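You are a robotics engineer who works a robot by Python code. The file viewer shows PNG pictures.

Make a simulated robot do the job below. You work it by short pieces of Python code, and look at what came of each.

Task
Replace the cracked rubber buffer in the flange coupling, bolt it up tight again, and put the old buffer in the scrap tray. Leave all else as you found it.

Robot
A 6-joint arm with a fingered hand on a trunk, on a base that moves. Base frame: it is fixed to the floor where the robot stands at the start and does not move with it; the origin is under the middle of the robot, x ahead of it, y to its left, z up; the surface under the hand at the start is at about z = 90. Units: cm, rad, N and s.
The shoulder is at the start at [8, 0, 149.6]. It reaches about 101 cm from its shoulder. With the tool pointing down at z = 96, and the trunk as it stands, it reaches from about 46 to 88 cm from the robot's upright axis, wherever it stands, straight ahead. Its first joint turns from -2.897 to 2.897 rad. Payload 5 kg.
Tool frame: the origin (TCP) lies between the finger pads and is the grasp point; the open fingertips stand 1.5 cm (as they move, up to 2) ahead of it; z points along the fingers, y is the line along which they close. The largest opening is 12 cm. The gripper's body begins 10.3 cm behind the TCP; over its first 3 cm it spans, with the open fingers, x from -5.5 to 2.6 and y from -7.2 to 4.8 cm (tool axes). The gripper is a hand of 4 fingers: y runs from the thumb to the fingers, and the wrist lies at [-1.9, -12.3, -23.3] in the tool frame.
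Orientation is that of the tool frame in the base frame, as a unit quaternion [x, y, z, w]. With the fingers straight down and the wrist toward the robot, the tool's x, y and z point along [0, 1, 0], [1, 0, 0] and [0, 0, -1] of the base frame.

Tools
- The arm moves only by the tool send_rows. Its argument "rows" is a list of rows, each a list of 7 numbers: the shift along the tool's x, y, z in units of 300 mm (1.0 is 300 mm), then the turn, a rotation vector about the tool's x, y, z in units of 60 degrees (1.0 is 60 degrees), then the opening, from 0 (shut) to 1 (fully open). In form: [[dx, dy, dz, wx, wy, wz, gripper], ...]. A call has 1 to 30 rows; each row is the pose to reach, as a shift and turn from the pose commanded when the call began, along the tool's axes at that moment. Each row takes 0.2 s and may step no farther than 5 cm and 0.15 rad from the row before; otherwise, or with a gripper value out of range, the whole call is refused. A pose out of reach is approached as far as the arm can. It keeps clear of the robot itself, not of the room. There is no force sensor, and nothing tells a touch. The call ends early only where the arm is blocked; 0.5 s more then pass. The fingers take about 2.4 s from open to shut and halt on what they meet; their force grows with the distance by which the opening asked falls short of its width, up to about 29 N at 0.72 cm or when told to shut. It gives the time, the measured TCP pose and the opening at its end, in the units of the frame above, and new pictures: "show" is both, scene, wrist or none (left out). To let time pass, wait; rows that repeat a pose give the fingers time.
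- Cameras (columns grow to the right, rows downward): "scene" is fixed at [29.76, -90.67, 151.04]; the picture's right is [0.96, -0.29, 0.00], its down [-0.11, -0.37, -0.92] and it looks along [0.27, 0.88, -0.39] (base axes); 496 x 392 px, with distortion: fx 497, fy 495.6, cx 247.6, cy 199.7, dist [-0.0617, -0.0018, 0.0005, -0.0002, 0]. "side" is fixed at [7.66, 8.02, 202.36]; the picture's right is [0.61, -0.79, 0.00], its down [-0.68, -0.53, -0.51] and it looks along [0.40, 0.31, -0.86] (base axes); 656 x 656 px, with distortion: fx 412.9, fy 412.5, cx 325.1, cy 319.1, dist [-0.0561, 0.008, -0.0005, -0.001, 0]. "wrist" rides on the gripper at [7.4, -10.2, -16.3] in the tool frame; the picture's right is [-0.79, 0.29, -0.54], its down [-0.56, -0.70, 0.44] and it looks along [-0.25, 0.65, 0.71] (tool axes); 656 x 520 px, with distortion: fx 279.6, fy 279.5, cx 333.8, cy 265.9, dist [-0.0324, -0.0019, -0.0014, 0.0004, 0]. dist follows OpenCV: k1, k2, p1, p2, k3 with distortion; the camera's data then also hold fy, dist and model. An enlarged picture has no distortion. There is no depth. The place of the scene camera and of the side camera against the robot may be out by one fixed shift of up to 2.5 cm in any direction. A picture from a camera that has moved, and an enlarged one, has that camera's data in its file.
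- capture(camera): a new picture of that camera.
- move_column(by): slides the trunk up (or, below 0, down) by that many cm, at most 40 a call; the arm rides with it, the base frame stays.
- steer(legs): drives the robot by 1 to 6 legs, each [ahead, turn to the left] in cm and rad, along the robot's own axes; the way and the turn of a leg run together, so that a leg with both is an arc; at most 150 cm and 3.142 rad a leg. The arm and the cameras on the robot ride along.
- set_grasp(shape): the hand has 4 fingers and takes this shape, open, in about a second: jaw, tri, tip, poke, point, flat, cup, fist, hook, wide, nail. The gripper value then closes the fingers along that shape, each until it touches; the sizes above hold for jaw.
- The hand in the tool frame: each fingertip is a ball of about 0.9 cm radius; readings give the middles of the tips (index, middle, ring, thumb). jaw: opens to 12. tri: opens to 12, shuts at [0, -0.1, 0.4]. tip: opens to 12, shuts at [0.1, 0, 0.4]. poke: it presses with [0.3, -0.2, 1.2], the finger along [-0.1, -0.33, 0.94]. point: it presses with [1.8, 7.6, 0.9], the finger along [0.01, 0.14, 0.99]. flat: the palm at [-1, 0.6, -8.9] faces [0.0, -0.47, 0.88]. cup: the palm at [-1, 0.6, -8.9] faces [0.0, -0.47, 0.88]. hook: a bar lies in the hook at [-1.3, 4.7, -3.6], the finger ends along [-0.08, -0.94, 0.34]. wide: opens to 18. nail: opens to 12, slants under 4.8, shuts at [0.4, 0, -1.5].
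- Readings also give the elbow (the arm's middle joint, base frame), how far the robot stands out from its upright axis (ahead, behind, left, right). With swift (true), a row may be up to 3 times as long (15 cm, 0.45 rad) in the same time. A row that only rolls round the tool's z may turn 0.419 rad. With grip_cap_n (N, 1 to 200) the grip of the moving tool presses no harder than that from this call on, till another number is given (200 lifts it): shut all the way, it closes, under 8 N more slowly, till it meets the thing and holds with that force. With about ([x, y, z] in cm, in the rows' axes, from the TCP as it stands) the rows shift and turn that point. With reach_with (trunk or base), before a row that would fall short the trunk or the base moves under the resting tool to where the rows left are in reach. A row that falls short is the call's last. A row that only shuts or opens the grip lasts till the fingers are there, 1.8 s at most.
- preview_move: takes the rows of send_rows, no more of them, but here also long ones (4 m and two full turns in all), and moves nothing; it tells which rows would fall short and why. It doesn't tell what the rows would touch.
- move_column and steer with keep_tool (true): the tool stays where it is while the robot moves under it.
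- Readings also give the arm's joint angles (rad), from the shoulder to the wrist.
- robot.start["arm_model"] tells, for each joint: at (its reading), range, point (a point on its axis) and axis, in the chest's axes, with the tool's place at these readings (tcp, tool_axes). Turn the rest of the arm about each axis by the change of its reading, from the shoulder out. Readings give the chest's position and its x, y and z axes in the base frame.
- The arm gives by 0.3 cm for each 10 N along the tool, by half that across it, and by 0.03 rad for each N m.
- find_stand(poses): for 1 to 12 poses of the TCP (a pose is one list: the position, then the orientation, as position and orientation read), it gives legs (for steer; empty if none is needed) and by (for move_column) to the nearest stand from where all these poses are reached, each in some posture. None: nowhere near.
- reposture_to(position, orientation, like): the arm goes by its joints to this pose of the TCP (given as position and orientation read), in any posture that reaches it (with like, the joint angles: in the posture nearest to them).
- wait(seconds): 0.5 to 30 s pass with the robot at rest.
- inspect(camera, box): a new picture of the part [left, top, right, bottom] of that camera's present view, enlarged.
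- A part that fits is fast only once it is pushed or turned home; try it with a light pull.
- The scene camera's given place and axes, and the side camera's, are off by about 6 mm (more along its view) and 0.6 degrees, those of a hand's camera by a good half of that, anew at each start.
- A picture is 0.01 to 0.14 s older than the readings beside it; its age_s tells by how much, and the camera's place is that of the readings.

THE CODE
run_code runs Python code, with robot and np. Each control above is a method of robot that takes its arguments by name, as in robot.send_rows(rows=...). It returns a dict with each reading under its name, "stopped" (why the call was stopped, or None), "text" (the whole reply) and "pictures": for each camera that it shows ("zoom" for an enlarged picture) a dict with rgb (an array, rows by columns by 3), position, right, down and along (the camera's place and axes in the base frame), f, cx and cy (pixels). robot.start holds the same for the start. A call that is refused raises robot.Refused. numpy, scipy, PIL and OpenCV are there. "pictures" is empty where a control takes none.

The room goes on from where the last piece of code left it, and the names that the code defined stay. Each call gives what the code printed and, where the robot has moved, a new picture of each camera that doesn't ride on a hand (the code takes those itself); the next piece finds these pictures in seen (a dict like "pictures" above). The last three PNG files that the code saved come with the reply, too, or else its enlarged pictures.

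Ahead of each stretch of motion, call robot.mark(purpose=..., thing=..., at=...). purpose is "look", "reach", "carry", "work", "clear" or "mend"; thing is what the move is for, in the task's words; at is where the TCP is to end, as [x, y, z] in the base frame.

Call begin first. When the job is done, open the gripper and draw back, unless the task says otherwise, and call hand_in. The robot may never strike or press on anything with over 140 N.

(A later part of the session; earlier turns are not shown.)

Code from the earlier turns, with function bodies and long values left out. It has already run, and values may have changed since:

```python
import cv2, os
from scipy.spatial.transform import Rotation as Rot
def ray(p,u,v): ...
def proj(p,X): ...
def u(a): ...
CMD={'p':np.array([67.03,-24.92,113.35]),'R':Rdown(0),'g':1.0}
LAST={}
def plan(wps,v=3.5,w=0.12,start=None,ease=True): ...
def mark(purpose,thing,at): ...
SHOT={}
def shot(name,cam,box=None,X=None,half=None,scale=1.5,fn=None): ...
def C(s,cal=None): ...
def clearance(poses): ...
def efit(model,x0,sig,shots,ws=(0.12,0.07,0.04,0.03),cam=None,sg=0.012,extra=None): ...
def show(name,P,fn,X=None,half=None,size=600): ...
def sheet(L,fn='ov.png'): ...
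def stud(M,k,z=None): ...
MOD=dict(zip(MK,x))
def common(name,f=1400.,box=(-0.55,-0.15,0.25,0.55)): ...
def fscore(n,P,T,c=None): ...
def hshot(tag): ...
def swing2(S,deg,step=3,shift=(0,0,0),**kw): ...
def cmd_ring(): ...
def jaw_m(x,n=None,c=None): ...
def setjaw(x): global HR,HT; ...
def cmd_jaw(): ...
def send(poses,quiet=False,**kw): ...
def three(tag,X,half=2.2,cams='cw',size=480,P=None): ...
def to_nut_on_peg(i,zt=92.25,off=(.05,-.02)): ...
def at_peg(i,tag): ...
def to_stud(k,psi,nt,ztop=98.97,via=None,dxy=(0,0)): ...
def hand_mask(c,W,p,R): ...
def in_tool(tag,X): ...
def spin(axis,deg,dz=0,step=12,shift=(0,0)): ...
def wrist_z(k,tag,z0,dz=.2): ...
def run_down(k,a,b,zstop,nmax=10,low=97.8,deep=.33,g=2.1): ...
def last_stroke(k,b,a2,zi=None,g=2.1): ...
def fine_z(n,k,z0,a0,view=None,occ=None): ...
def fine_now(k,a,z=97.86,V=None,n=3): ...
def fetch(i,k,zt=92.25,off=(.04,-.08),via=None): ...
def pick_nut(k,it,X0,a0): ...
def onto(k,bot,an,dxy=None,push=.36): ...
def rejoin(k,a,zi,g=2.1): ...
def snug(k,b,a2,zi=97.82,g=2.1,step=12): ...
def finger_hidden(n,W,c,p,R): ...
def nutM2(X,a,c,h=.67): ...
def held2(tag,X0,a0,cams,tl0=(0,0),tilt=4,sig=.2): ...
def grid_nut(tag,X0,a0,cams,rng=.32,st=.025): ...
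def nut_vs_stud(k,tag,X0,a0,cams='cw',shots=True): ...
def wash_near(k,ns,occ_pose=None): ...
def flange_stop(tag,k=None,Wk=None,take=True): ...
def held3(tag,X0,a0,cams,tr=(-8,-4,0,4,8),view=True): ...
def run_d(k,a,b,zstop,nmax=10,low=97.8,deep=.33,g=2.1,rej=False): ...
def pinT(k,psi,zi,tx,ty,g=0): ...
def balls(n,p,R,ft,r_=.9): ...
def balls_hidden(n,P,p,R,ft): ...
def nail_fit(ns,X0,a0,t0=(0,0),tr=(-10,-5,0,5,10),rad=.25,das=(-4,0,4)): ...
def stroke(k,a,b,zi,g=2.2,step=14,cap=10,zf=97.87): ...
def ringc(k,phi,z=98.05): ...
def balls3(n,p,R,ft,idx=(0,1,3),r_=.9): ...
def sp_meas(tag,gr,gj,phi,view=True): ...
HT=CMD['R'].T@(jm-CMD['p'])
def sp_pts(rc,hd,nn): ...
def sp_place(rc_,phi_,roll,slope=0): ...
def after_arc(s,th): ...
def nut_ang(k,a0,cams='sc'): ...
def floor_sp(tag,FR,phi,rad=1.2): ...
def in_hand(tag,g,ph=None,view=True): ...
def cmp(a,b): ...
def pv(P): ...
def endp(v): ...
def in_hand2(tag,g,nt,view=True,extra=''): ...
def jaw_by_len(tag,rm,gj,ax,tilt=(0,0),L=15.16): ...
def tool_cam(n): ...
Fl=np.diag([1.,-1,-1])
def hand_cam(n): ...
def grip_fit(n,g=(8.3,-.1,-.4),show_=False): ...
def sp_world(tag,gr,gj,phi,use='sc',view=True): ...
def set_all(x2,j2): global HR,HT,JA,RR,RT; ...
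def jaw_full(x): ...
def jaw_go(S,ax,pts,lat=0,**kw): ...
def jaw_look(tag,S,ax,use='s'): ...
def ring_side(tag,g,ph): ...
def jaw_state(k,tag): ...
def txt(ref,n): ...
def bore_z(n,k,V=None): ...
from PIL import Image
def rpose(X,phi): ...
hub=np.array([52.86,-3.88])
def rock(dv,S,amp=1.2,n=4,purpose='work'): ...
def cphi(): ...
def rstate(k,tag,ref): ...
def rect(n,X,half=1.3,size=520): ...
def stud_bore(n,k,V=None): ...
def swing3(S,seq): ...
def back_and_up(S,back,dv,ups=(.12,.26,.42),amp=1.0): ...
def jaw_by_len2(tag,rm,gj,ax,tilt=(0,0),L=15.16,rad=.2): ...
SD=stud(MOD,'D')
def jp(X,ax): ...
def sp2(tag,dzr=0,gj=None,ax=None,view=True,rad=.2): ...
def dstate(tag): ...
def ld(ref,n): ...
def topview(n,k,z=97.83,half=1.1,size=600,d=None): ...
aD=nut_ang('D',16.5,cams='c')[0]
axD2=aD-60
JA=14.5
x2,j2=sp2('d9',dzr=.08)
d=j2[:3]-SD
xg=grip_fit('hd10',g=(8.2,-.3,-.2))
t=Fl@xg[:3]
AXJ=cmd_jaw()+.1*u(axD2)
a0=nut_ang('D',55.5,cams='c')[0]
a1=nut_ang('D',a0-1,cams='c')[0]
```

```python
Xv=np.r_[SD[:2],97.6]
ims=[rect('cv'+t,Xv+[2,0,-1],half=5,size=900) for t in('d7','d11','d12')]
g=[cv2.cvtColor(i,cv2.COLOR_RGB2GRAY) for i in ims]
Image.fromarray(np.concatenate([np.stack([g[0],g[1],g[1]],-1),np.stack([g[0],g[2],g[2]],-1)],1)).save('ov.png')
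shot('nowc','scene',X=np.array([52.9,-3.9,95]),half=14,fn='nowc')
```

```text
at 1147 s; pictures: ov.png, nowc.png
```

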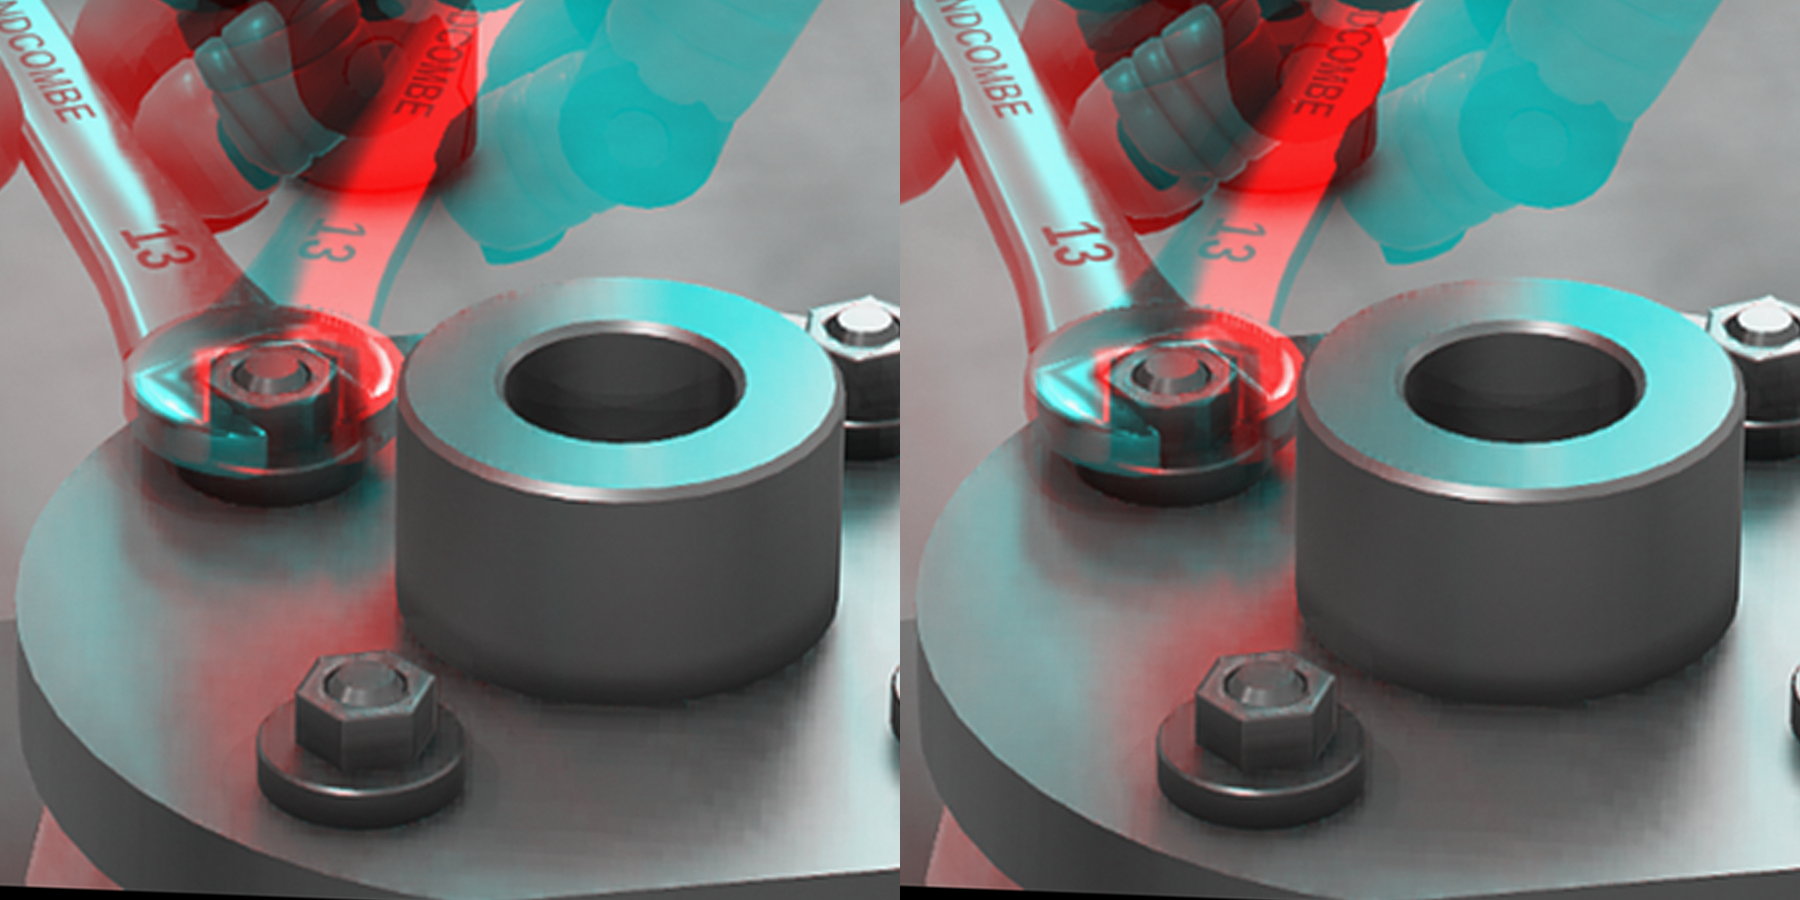

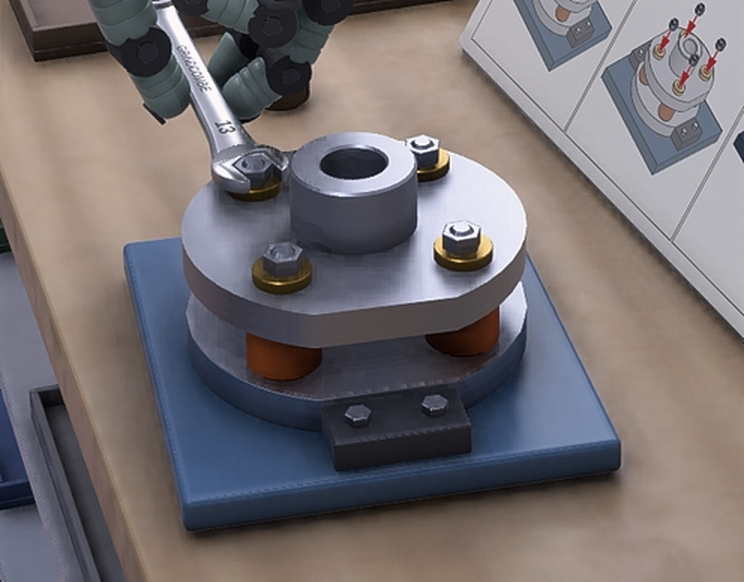

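```python
swing2(AXJ,-6,step=1.5,quiet=True)
dstate('d13');print(ld('hd10','hd13'))
a2=nut_ang('D',a1-4,cams='c')[0]
print(LAST['r']['position'],CMD['p'])
Xv=np.r_[SD[:2],97.6]
Image.fromarray(np.concatenate([np.concatenate([rect('cv'+t,Xv,half=1.6,size=600) for t in('d11','d12','d13')],1),cv2.resize(np.concatenate([common('hd10'),common('hd13')],1),(1800,787))],0)).save('ov.png')
```

```text
hd13 ring [ 8.15 -0.98 -0.21] pitch(ring down +) -0.6 roll(n to thumb +) -2.1 mid at x=0: 0.30 score 1.00
text 26.4 (-1.00) thumb 16.2 index 5.8 [[0.92, 1.0, 0.41], [-1.2, 1.14, 0.41], [-3.36, -0.46, -7.75], [-0.06, -1.82, 0.46]] 0.86
cmd -95.44 real -91.82 lag 3.62 score 1.00 len 15.18
(97.805, 46.5, 0.63)
text 25.0(0.5) thumb 12.5(0.8) index 4.4(0.8) ring 6.9(0.2)
D angle 45.8 [-0.002 -0.005 -0.009] [0.66]
[50.4, 6.7, 97.98] [50.552  6.532 98.011]
at 1148 s; pictures: scene, side, ov.png
```

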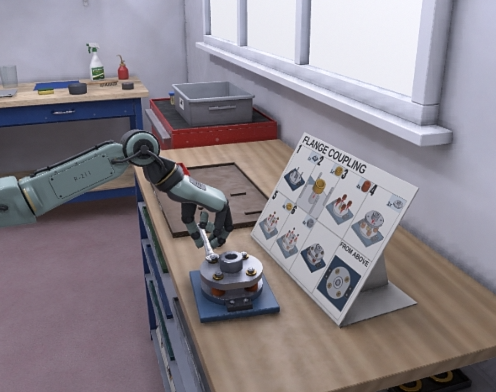

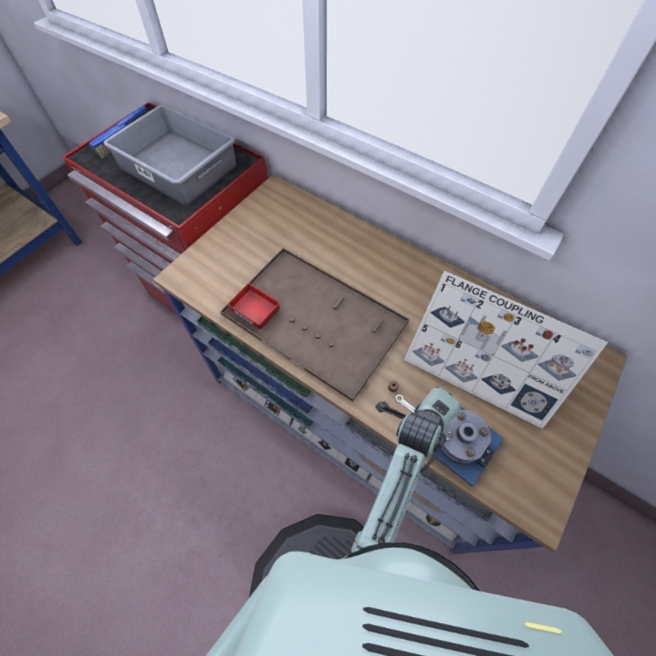

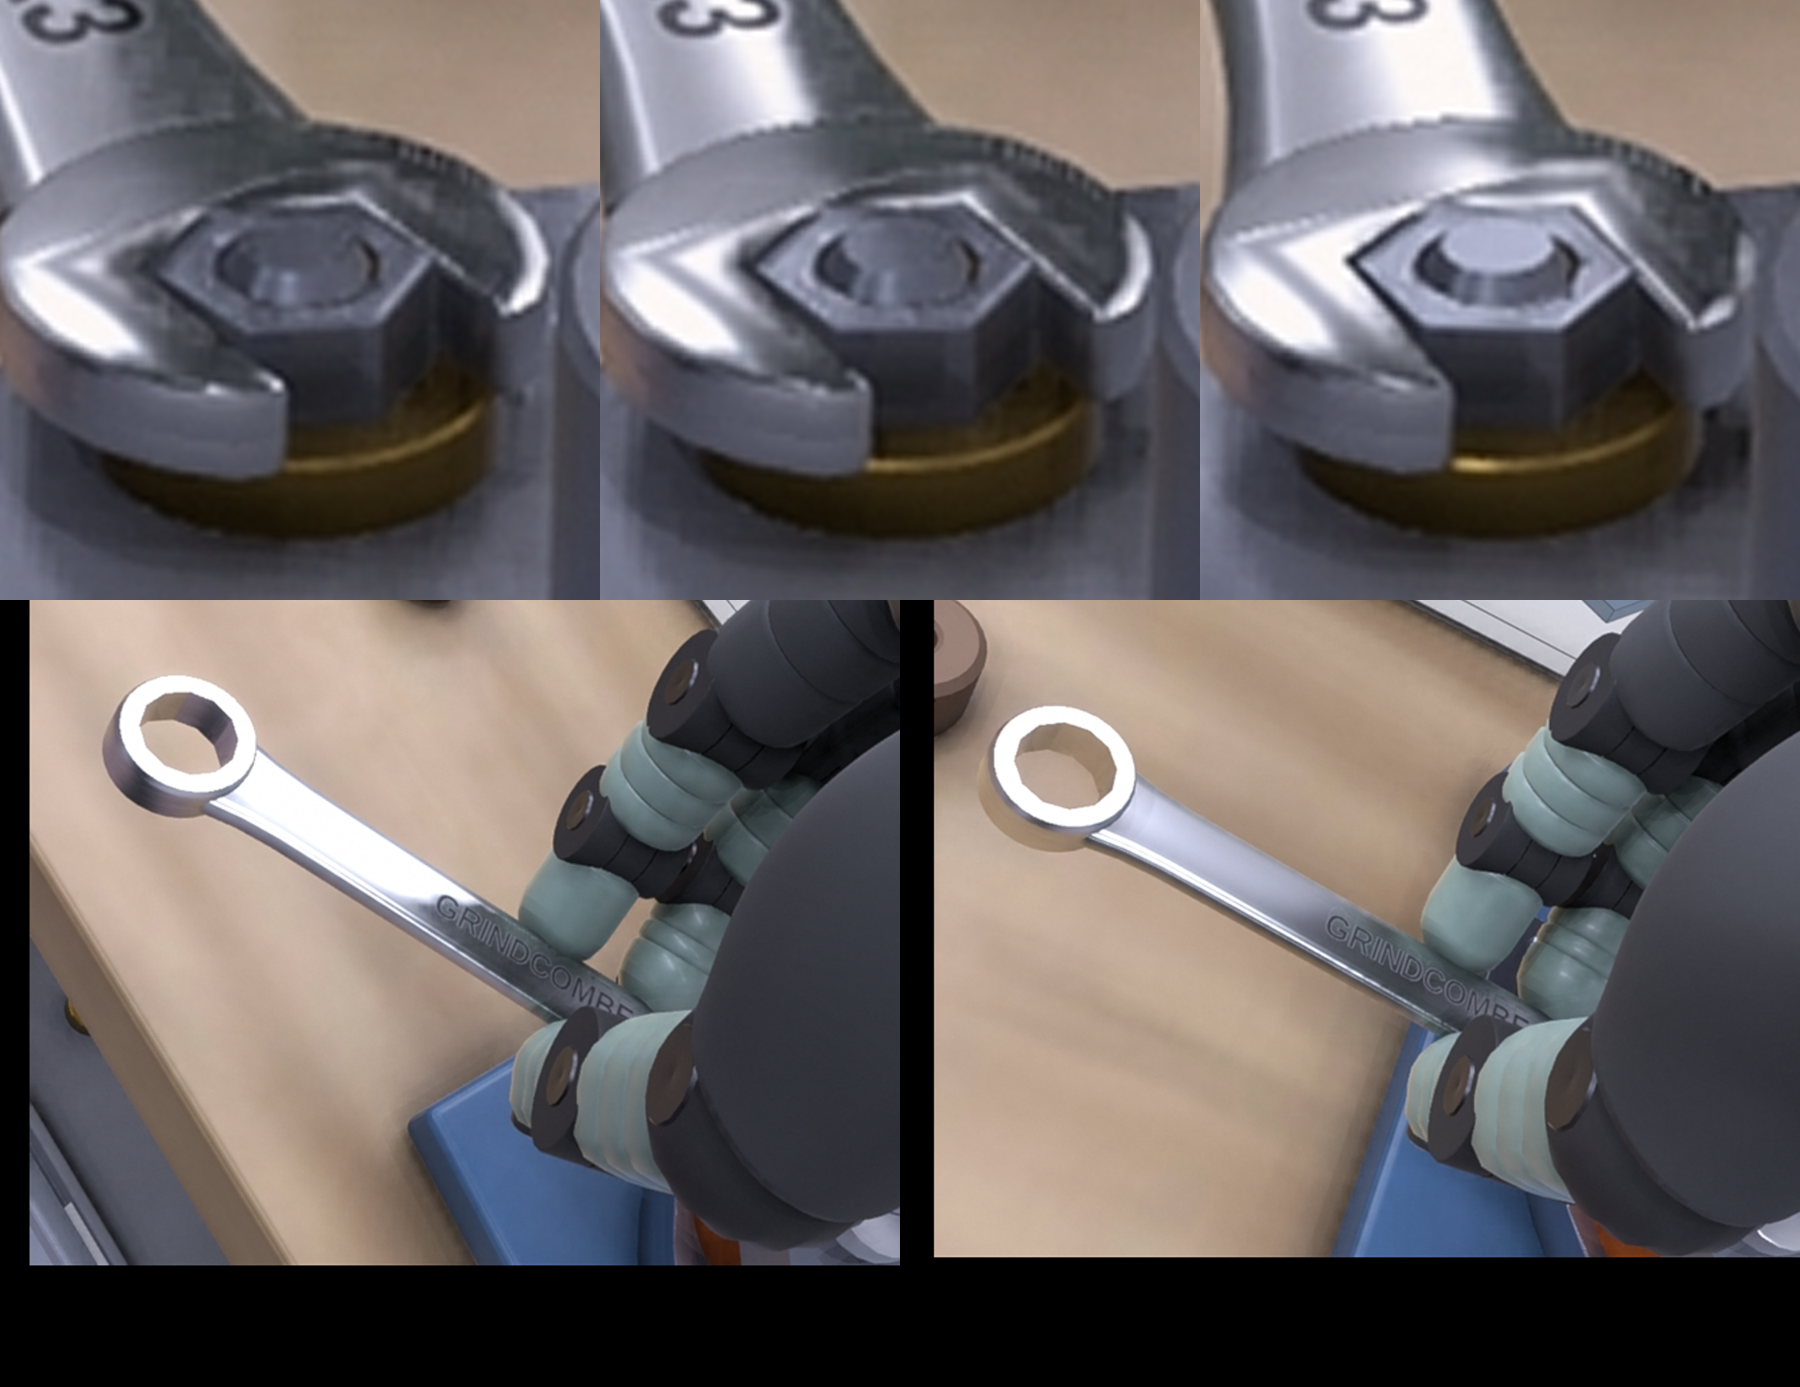

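```python
for t in('hd4','hd7','hd10','hd11','hd12','hd13'):
    r=SHOT[t]['r'];print(t,r['robot x, y, heading'],r['chest position'],r['trunk travel left (down, up)'],r['chest axes'][2],(np.array(r['position'])-SHOT[t]['cmd']['p']).round(2))
```

```text
hd4 [-0.56, -0.18, -0.014] [-0.85, -0.19, 155.9] [-83.7, 0.3] [0.0, 0.0, 1.0] [ 0.07  0.11 -0.04]
hd7 [-0.55, -0.18, -0.014] [-0.84, -0.16, 155.9] [-83.7, 0.3] [0.0001, 0.0003, 1.0] [ 0.03  0.06 -0.05]
hd10 [-0.56, -0.18, -0.014] [-0.86, -0.2, 155.9] [-83.7, 0.3] [0.0, 0.0, 1.0] [ 0.02  0.11 -0.01]
hd11 [-0.56, -0.18, -0.014] [-0.87, -0.04, 155.86] [-83.7, 0.3] [-0.0005, 0.0002, 1.0] [-0.26 -0.02  0.02]
hd12 [-0.56, -0.18, -0.014] [-0.86, -0.06, 155.86] [-83.7, 0.3] [-0.0004, 0.0001, 1.0] [-0.17  0.05 -0.1 ]
hd13 [-0.56, -0.18, -0.014] [-0.88, -0.06, 155.86] [-83.7, 0.3] [-0.0006, 0.0001, 1.0] [-0.15  0.17 -0.03]
at 1148 s; pictures: none, as the robot has not moved
```

```python
swing2(AXJ,6,step=1.5,quiet=True)
dstate('d14');print(ld('hd10','hd14'))
a2=nut_ang('D',46,cams='c')[0]
print(np.array(LAST['r']['position'])-CMD['p'])
Xv=np.r_[SD[:2],97.6]
Image.fromarray(np.concatenate([np.concatenate([rect('cv'+t,Xv,half=1.6,size=600) for t in('d12','d13','d14')],1),cv2.resize(np.concatenate([common('hd13'),common('hd14')],1),(1800,787))],0)).save('ov.png')
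```

```text
hd14 ring [ 8.23 -0.31 -0.23] pitch(ring down +) -0.9 roll(n to thumb +) -2.4 mid at x=0: 0.32 score 1.00
text 4.3 (0.68) thumb 5.2 index -0.6 [[1.06, 1.21, 0.38], [-1.18, 1.18, 0.53], [-3.36, -0.46, -7.75], [0.15, -1.66, 0.43]] 0.84
cmd -89.42 real -90.10 lag -0.68 score 1.00 len 15.18
(97.808, 48.0, 0.57)
text 3.1(0.7) thumb 1.7(0.9) index -1.9(0.8) ring 1.1(0.9)
D angle 46.5 [-0.001 -0.005 -0.009] [0.62]
[ 0.009  0.14  -0.031]
at 1149 s; pictures: scene, side, ov.png
```

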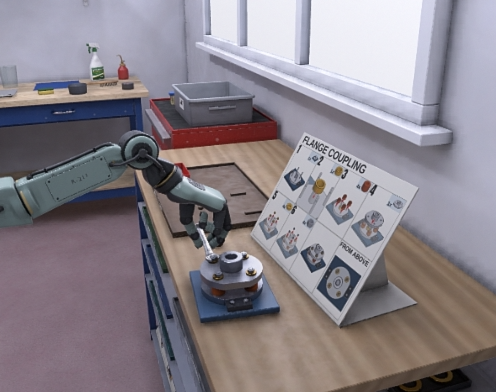

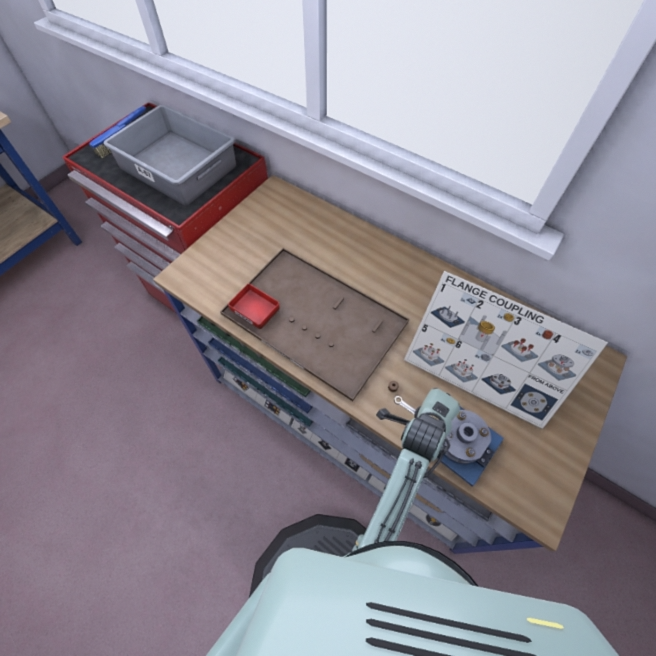

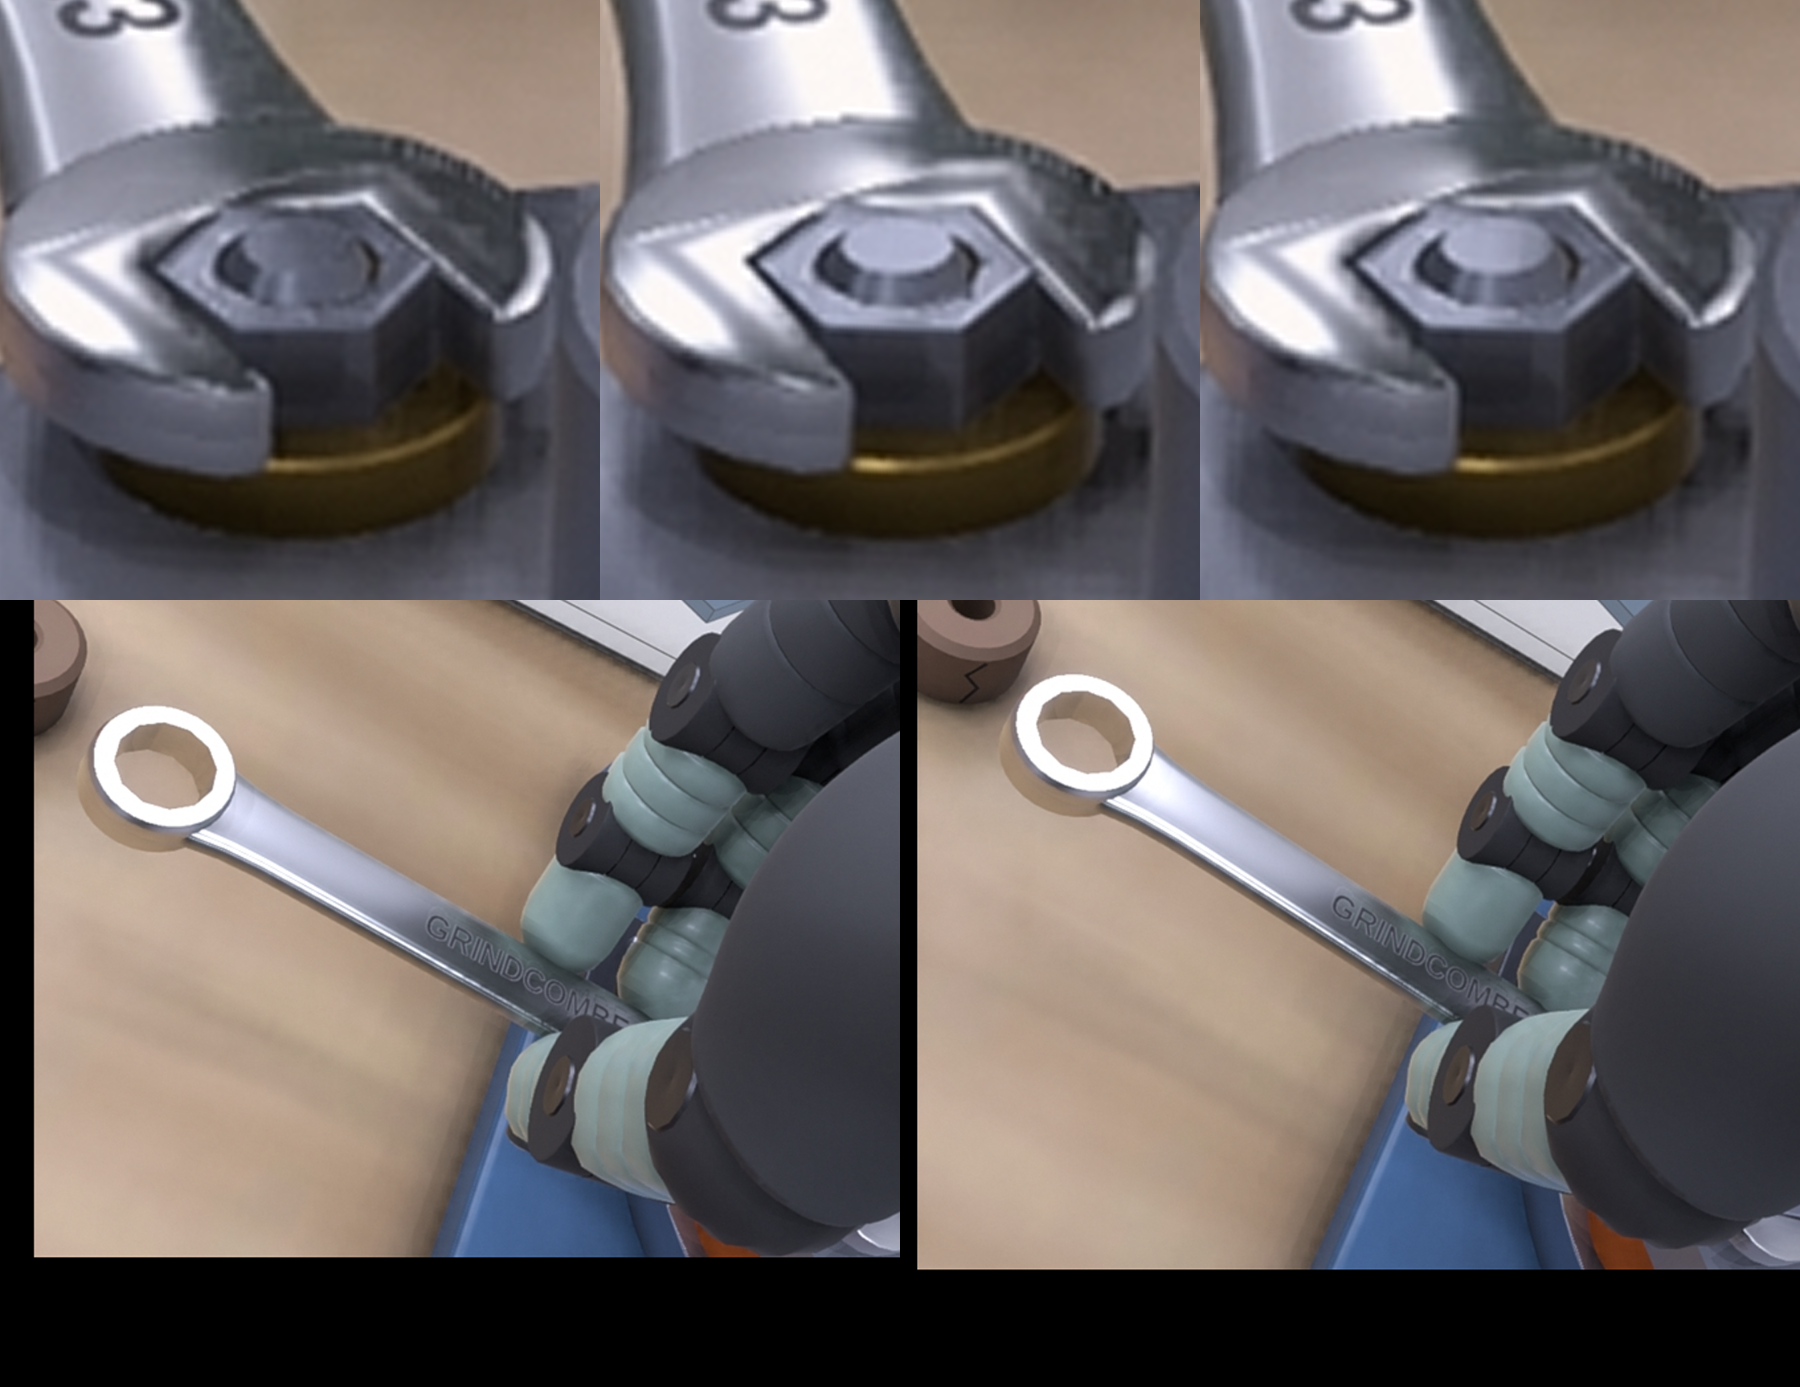

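```python
MOD.update(aD=46.3)
SC=stud(MOD,'C');aC=nut_ang('C',10.5,cams='sc')[0];MOD.update(aC=aC);axC=aC-60
axn=-73.7;S0=cmd_jaw();axc=np.degrees(np.arctan2(*(cmd_jaw()-cmd_ring())[1::-1]))+JA;print('cmd axis',axc,S0-SD)
a_=np.r_[AXJ[:2],0];Rz=Rot.from_euler('z',1.5,degrees=True).as_matrix();p0=a_+Rz@(CMD['p']-a_);R0j=Rz@CMD['R']
L=[(p0+d*u(axn)+[0,0,z],R0j,0) for d,z in((-.03,0),(-.2,0),(-.45,0.01),(-.8,.03),(-1.2,.08),(-1.6,.25))]
Jh=np.r_[SC[:2],97.75]-1.95*u(axC)
P=plan([(*jp((49.6,1.9,98.5),-70),None),(*jp((52.5,1.9,98.7),-59),None),(*jp((Jh[0]-.25,Jh[1]+.25,98.3),axC-1),None),(*jp(Jh,axC),None)],v=[.7,1.4,1.2,.4],w=.06,start=L[-1])
L=L+P;print(pv(L),len(L));clearance(L[::3])
print([round(np.linalg.norm((p+R@HT)[:2]-hub)-2.4-1.5,2) for p,R,g in L])
mark('reach','nut of the flange coupling',L[-1][0]);send(L,quiet=True)
hshot('e0');grip_fit('he0',g=(8.2,-.3,-.2));print(txt('hd10','he0'))
Xv=np.r_[SC[:2],97.7]-.8*u(axC);sheet(three('e0v',Xv,half=2.6,cams='cs',size=750))
```

```text
C angle 10.8 [ 0.002 -0.003 -0.026] [0.89, 0.82]
cmd axis -74.8559399835941 [ 0.017  0.055 -0.379]
every row is in reach 16
clear wrist/hand/cam [32.433  7.652 31.763] ik err 0.0 q end [ 0.003 -0.086  0.     1.951  0.279 -1.248 -0.441]
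[np.float64(0.82), np.float64(0.97), np.float64(1.21), np.float64(1.53), np.float64(1.91), np.float64(2.28), np.float64(2.51), np.float64(2.74), np.float64(2.45), np.float64(2.09), np.float64(1.9), np.float64(1.65), np.float64(1.4), np.float64(1.29), np.float64(1.23), np.float64(1.21)]
he0 ring [ 8.21 -0.31 -0.01] pitch(ring down +) 0.6 roll(n to thumb +) -2.9 mid at x=0: 0.33 score 1.00
text 4.2 (0.73) thumb -1.1 index -3.3
at 1152 s; pictures: scene, side, ov.png
```

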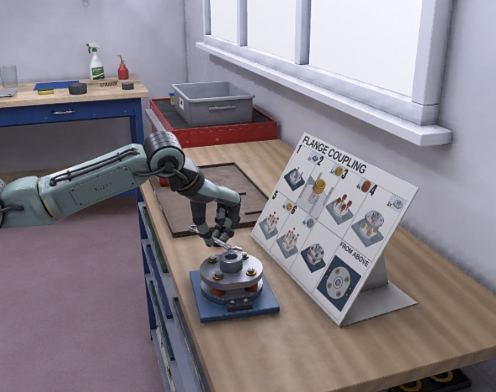

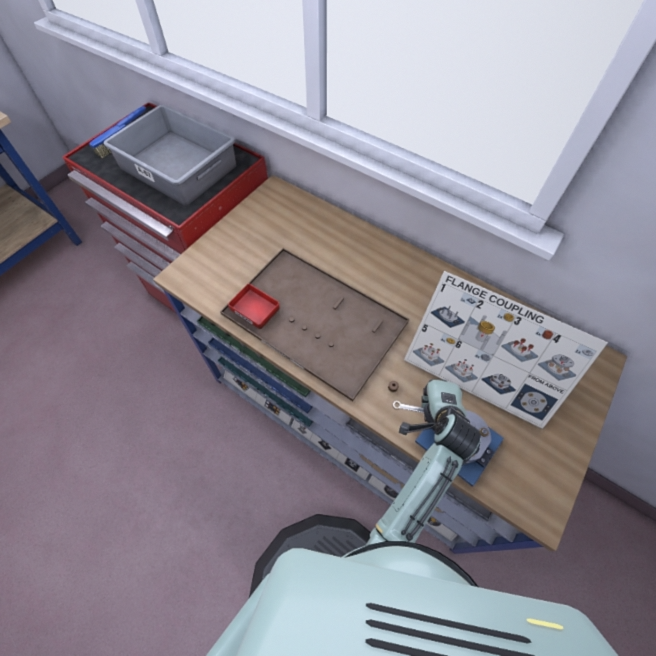

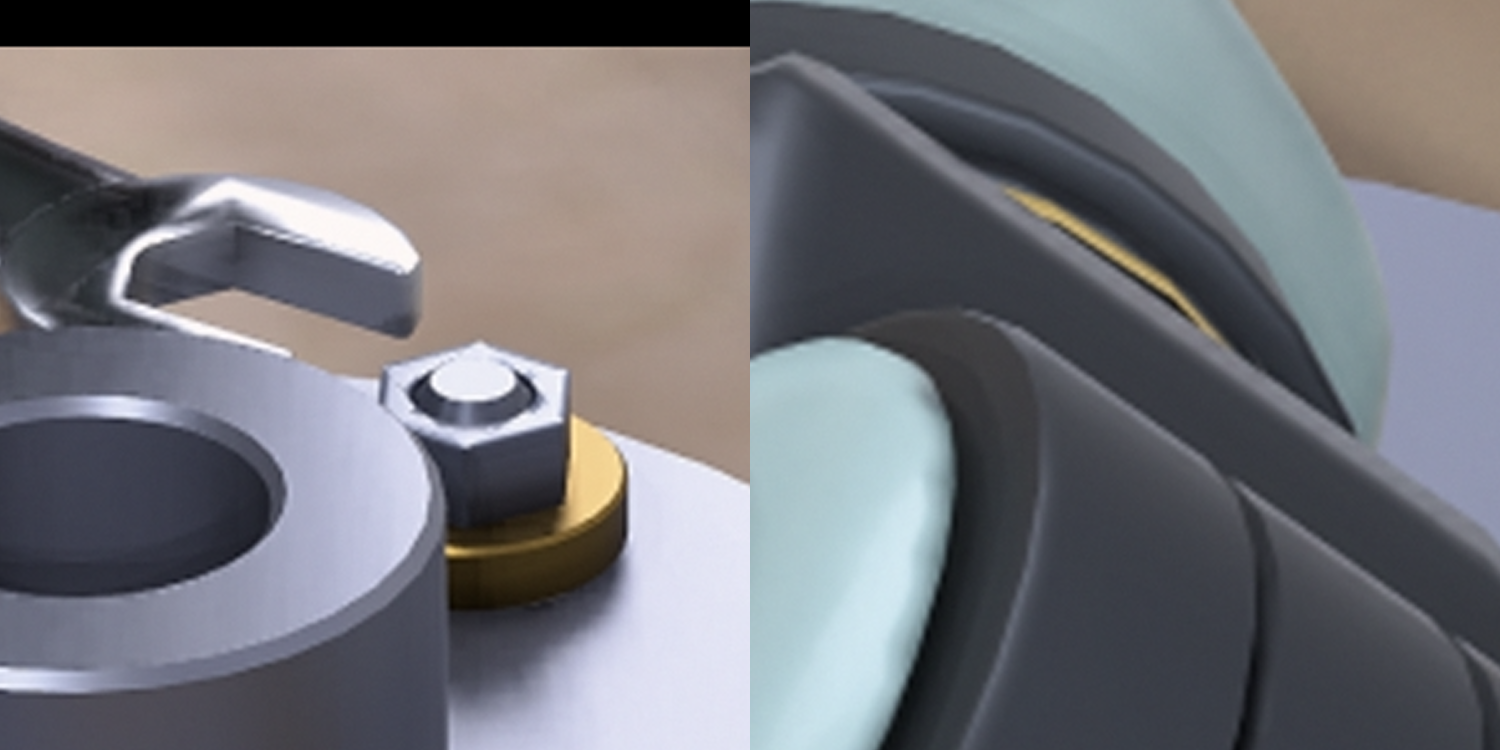

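```python
x2,j2=sp2('e1',dzr=-.17,gj=cmd_jaw()+[0,0,.15],rad=.25)
d=j2[:3]-SC;print('along %.3f lat %.3f z %.2f'%(d@u(axC),d@u(axC+90),j2[2]))
```

```text
ring [ 48.429  14.345  98.104   1.99    1.094 116.212] 1.0 vs cmd [-0.085  0.067 -0.   ]
jaw [ 55.037   0.704  97.951   1.37    0.494 -48.057] 0.93 handle dir -64.2
jaw vs cmd [-0.11   0.012  0.201]
along -2.031 lat -0.076 z 97.95
at 1152 s; pictures: ov.png
```

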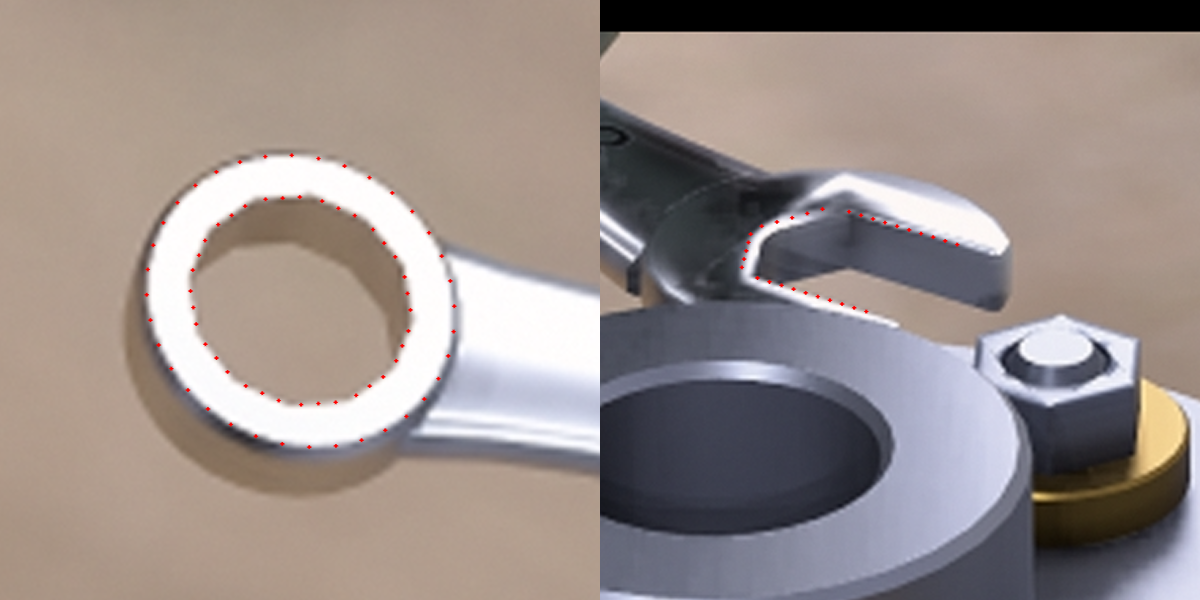

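```python
V=[]
for n,j in(('cjd8',None),('cjd9',None),('cje1',j2)):
    pass
Image.fromarray(show('cje1',jaw_full(j2),None,X=j2[:3]+.3*u(axC),half=1.6,size=900)).save('ov.png')
```

```text
at 1152 s; pictures: ov.png
```

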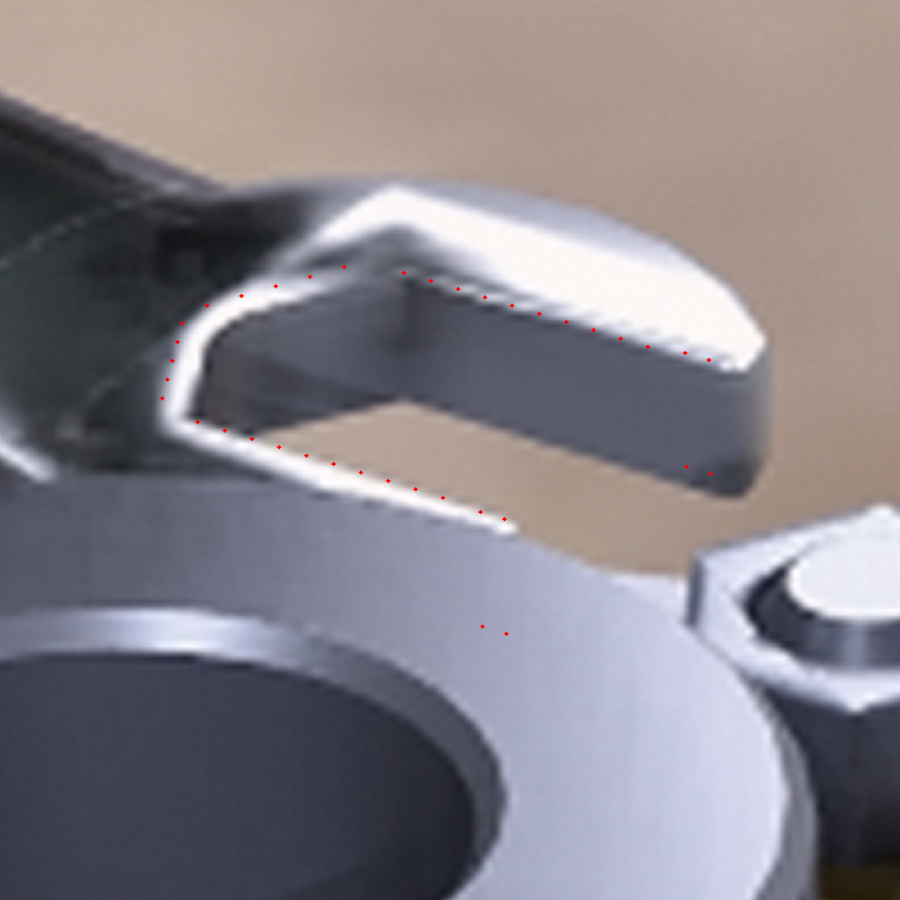

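```python
def jaw_fine(tag,rm,gj,ax,tilt=(0,0),L=15.16):
    x=np.r_[gj,tilt,ax]
    x,_=efit(jaw_m,x,[.05,.05,.05,1,1,1.5],[tag],ws=(.035,.03));c=C(tag);o_,d_=ray(c,*proj(c,x[:3])[0]);b=d_@(o_-rm);sq=np.sqrt(b*b-((o_-rm)@(o_-rm)-L**2))
    Y=min([o_+(-b+s*sq)*d_ for s in(-1,1)],key=lambda v:np.linalg.norm(v-gj));x[:3]=Y;print('jaw',x.round(3),fscore(tag,*jaw_m(x)),'handle dir %.1f'%np.degrees(np.arctan2(*(Y-rm)[1::-1])));return x
j3=jaw_fine('cje1',x2[:3]-[0,0,.42],j2[:3]+.13*u(axC),-49.3,tilt=(1,.5))
d=j3[:3]-SC;print('along %.3f lat %.3f z %.2f'%(d@u(axC),d@u(axC+90),j3[2]),j3[:3]-cmd_jaw())
Image.fromarray(show('cje1',jaw_full(j3),None,X=j3[:3]+.3*u(axC),half=1.6,size=900)).save('ov.png')
```

```text
jaw [ 55.158   0.761  97.863   0.614   1.153 -48.954] 0.97 handle dir -63.6
along -1.996 lat 0.053 z 97.86 [0.011 0.07  0.113]
at 1152 s; pictures: ov.png
```

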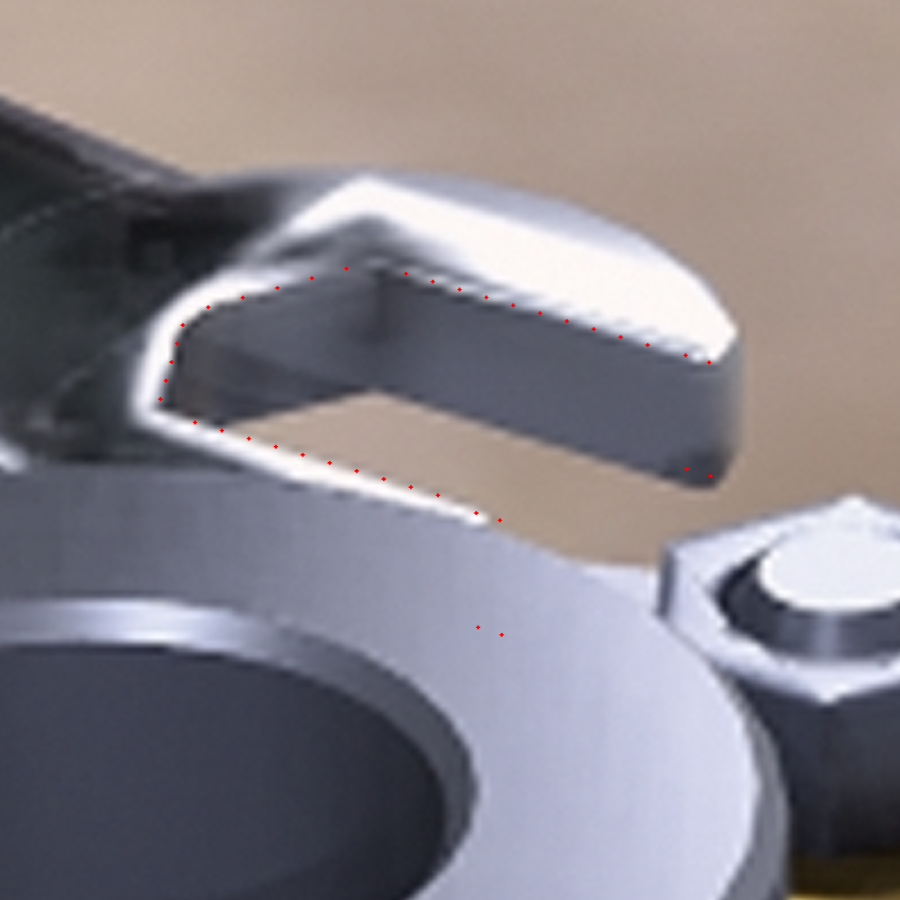

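```python
RT=CMD['R'].T@(x2[:3]-CMD['p']);setjaw(np.r_[j3[:5],-49.1]);JA=14.5
jaw_go(SC,axC,[(-1.85,97.78),(-1.6,97.65),(-1.35,97.6),(-1.17,97.59),(-1.07,97.59)],quiet=True)
hshot('e2');grip_fit('he2',g=(8.2,-.3,-.1));print(ld('he0','he2'))
x2,j2=sp2('e2',rad=.06)
d=j2[:3]-SC;print('along %.3f lat %.3f z %.2f'%(d@u(axC),d@u(axC+90),j2[2]))
Xv=np.r_[SC[:2],97.7]-.5*u(axC);sheet([rect('cje2',Xv,half=1.8,size=800),show('cje2',jaw_full(j2),None,X=Xv,half=1.8,size=800)])
```

```text
he2 ring [ 8.22 -0.31  0.  ] pitch(ring down +) 0.6 roll(n to thumb +) -3.0 mid at x=0: 0.33 score 1.00
text -0.1(0.9) thumb -0.3(0.9) index -0.1(1.0) ring 0.1(0.8)
ring [ 49.036  13.546  97.831   1.869   0.986 116.225] 1.0 vs cmd [ 0.014 -0.077 -0.   ]
jaw [ 55.691  -0.073  97.654   1.808   0.944 -53.853] 0.5 handle dir -64.0
jaw vs cmd [-0.032 -0.099  0.064]
along -1.016 lat -0.089 z 97.65
at 1154 s; pictures: scene, side, ov.png
```

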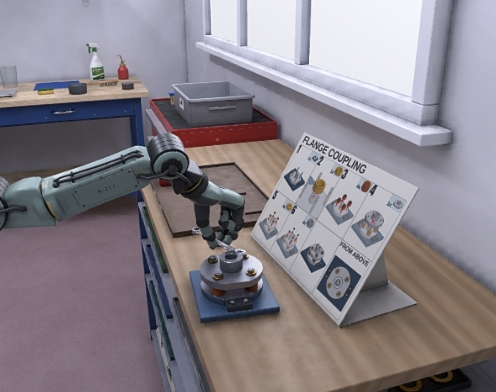

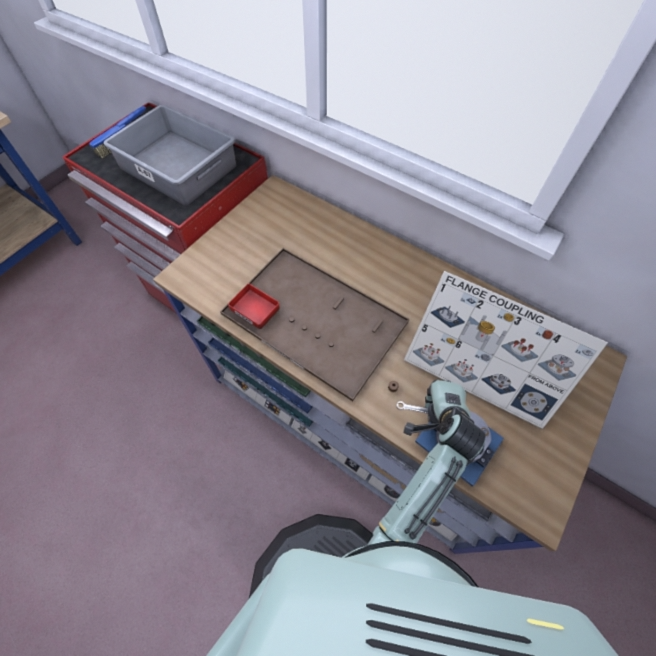

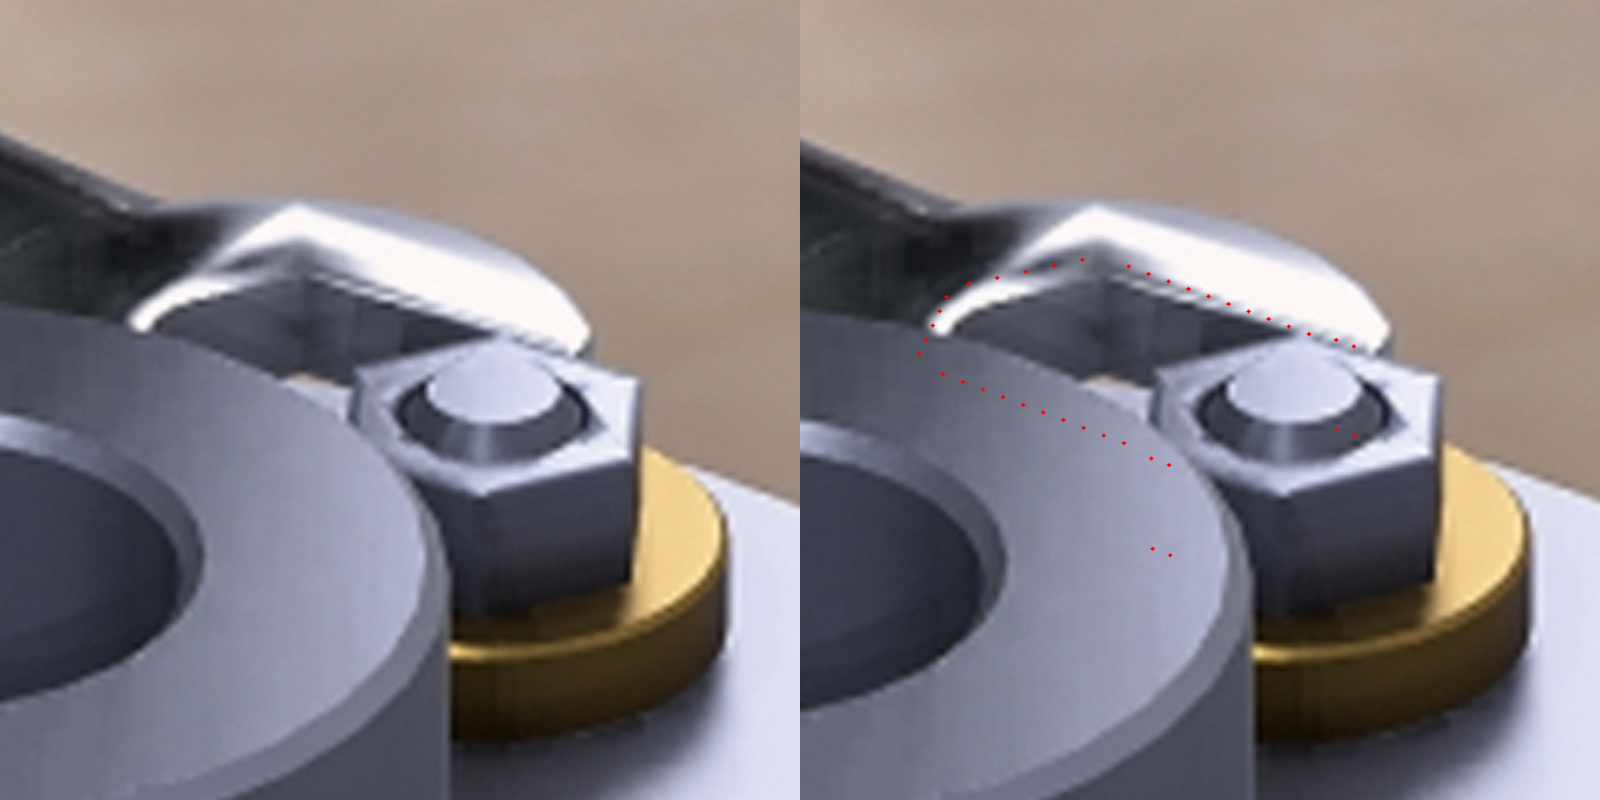

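```python
jaw_go(SC,axC,[(-.9,97.58),(-.68,97.58),(-.46,97.58),(-.28,97.58),(-.16,97.58)],quiet=True)
hshot('e3');xg=grip_fit('he3',g=(8.2,-.3,-.1));print(ld('he2','he3'));t=Fl@xg[:3]
def jstate(k,tag,ref):
    S=stud(MOD,k);hshot(tag);grip_fit('h'+tag,g=(8.2,-.5,-.1));r=LAST['r'];print(ld(ref,'h'+tag),r['grip_width'],'arm give',(np.array(r['position'])-CMD['p']).round(2))
    g=cmd_ring();ph=np.degrees(np.arctan2(*(cmd_jaw()-g)[1::-1]));x,sc=ring_side(tag,g,ph+180);a=np.degrees(np.arctan2(*(S-x[:3])[1::-1]));ac=np.degrees(np.arctan2(*(S-g)[1::-1]))
    print('cmd %.2f real %.2f lag %.2f score %.2f len %.2f'%(ac,a,a-ac,sc,np.linalg.norm((S-x[:3])[:2])))
    Xv=np.r_[S[:2],97.6];shot('cv'+tag,'scene',X=Xv+[0,2,0],half=7,fn='t');os.remove('t.png')
    sheet([rect('cv'+tag,Xv,half=2.2,size=700),rect('cv'+tag,Xv+[0,3,0],half=6,size=700)]);return a
assert abs(t[0]-8.22)<.08 and abs(t[1]+.31)<.25
jstate('C','e4','he2')
AXJ=cmd_jaw()+.14*u(axC)
swing2(AXJ,-25,step=2.8,quiet=True)
jstate('C','e5','he3');nut_ang('C',52,cams='c')[0]
```

```text
he3 ring [ 8.19 -0.32  0.05] pitch(ring down +) 0.9 roll(n to thumb +) -3.1 mid at x=0: 0.33 score 1.00
text 0.7(0.9) thumb -0.3(0.9) index 0.0(1.0) ring 2.6(0.9)
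he4 ring [ 8.19 -0.32  0.05] pitch(ring down +) 0.9 roll(n to thumb +) -3.0 mid at x=0: 0.34 score 1.00
text 0.7(0.9) thumb -0.3(0.9) index 0.0(1.0) ring 2.6(0.9) 0.87 arm give [-0.02  0.13 -0.11]
cmd -63.62 real -63.41 lag 0.21 score 0.98 len 15.27
he5 ring [ 8.15 -0.89  0.01] pitch(ring down +) 0.8 roll(n to thumb +) -1.3 mid at x=0: 0.31 score 1.00
text 16.2(0.6) thumb 7.2(0.8) index 9.3(0.8) ring 32.3(-1.0) 0.77 arm give [-0.17 -0.   -0.05]
cmd -88.59 real -85.40 lag 3.18 score 1.00 len 15.20
C angle 51.5 [ 0.024 -0.013 -0.01 ] [0.66]
at 1157 s; pictures: scene, side, ov.png
```

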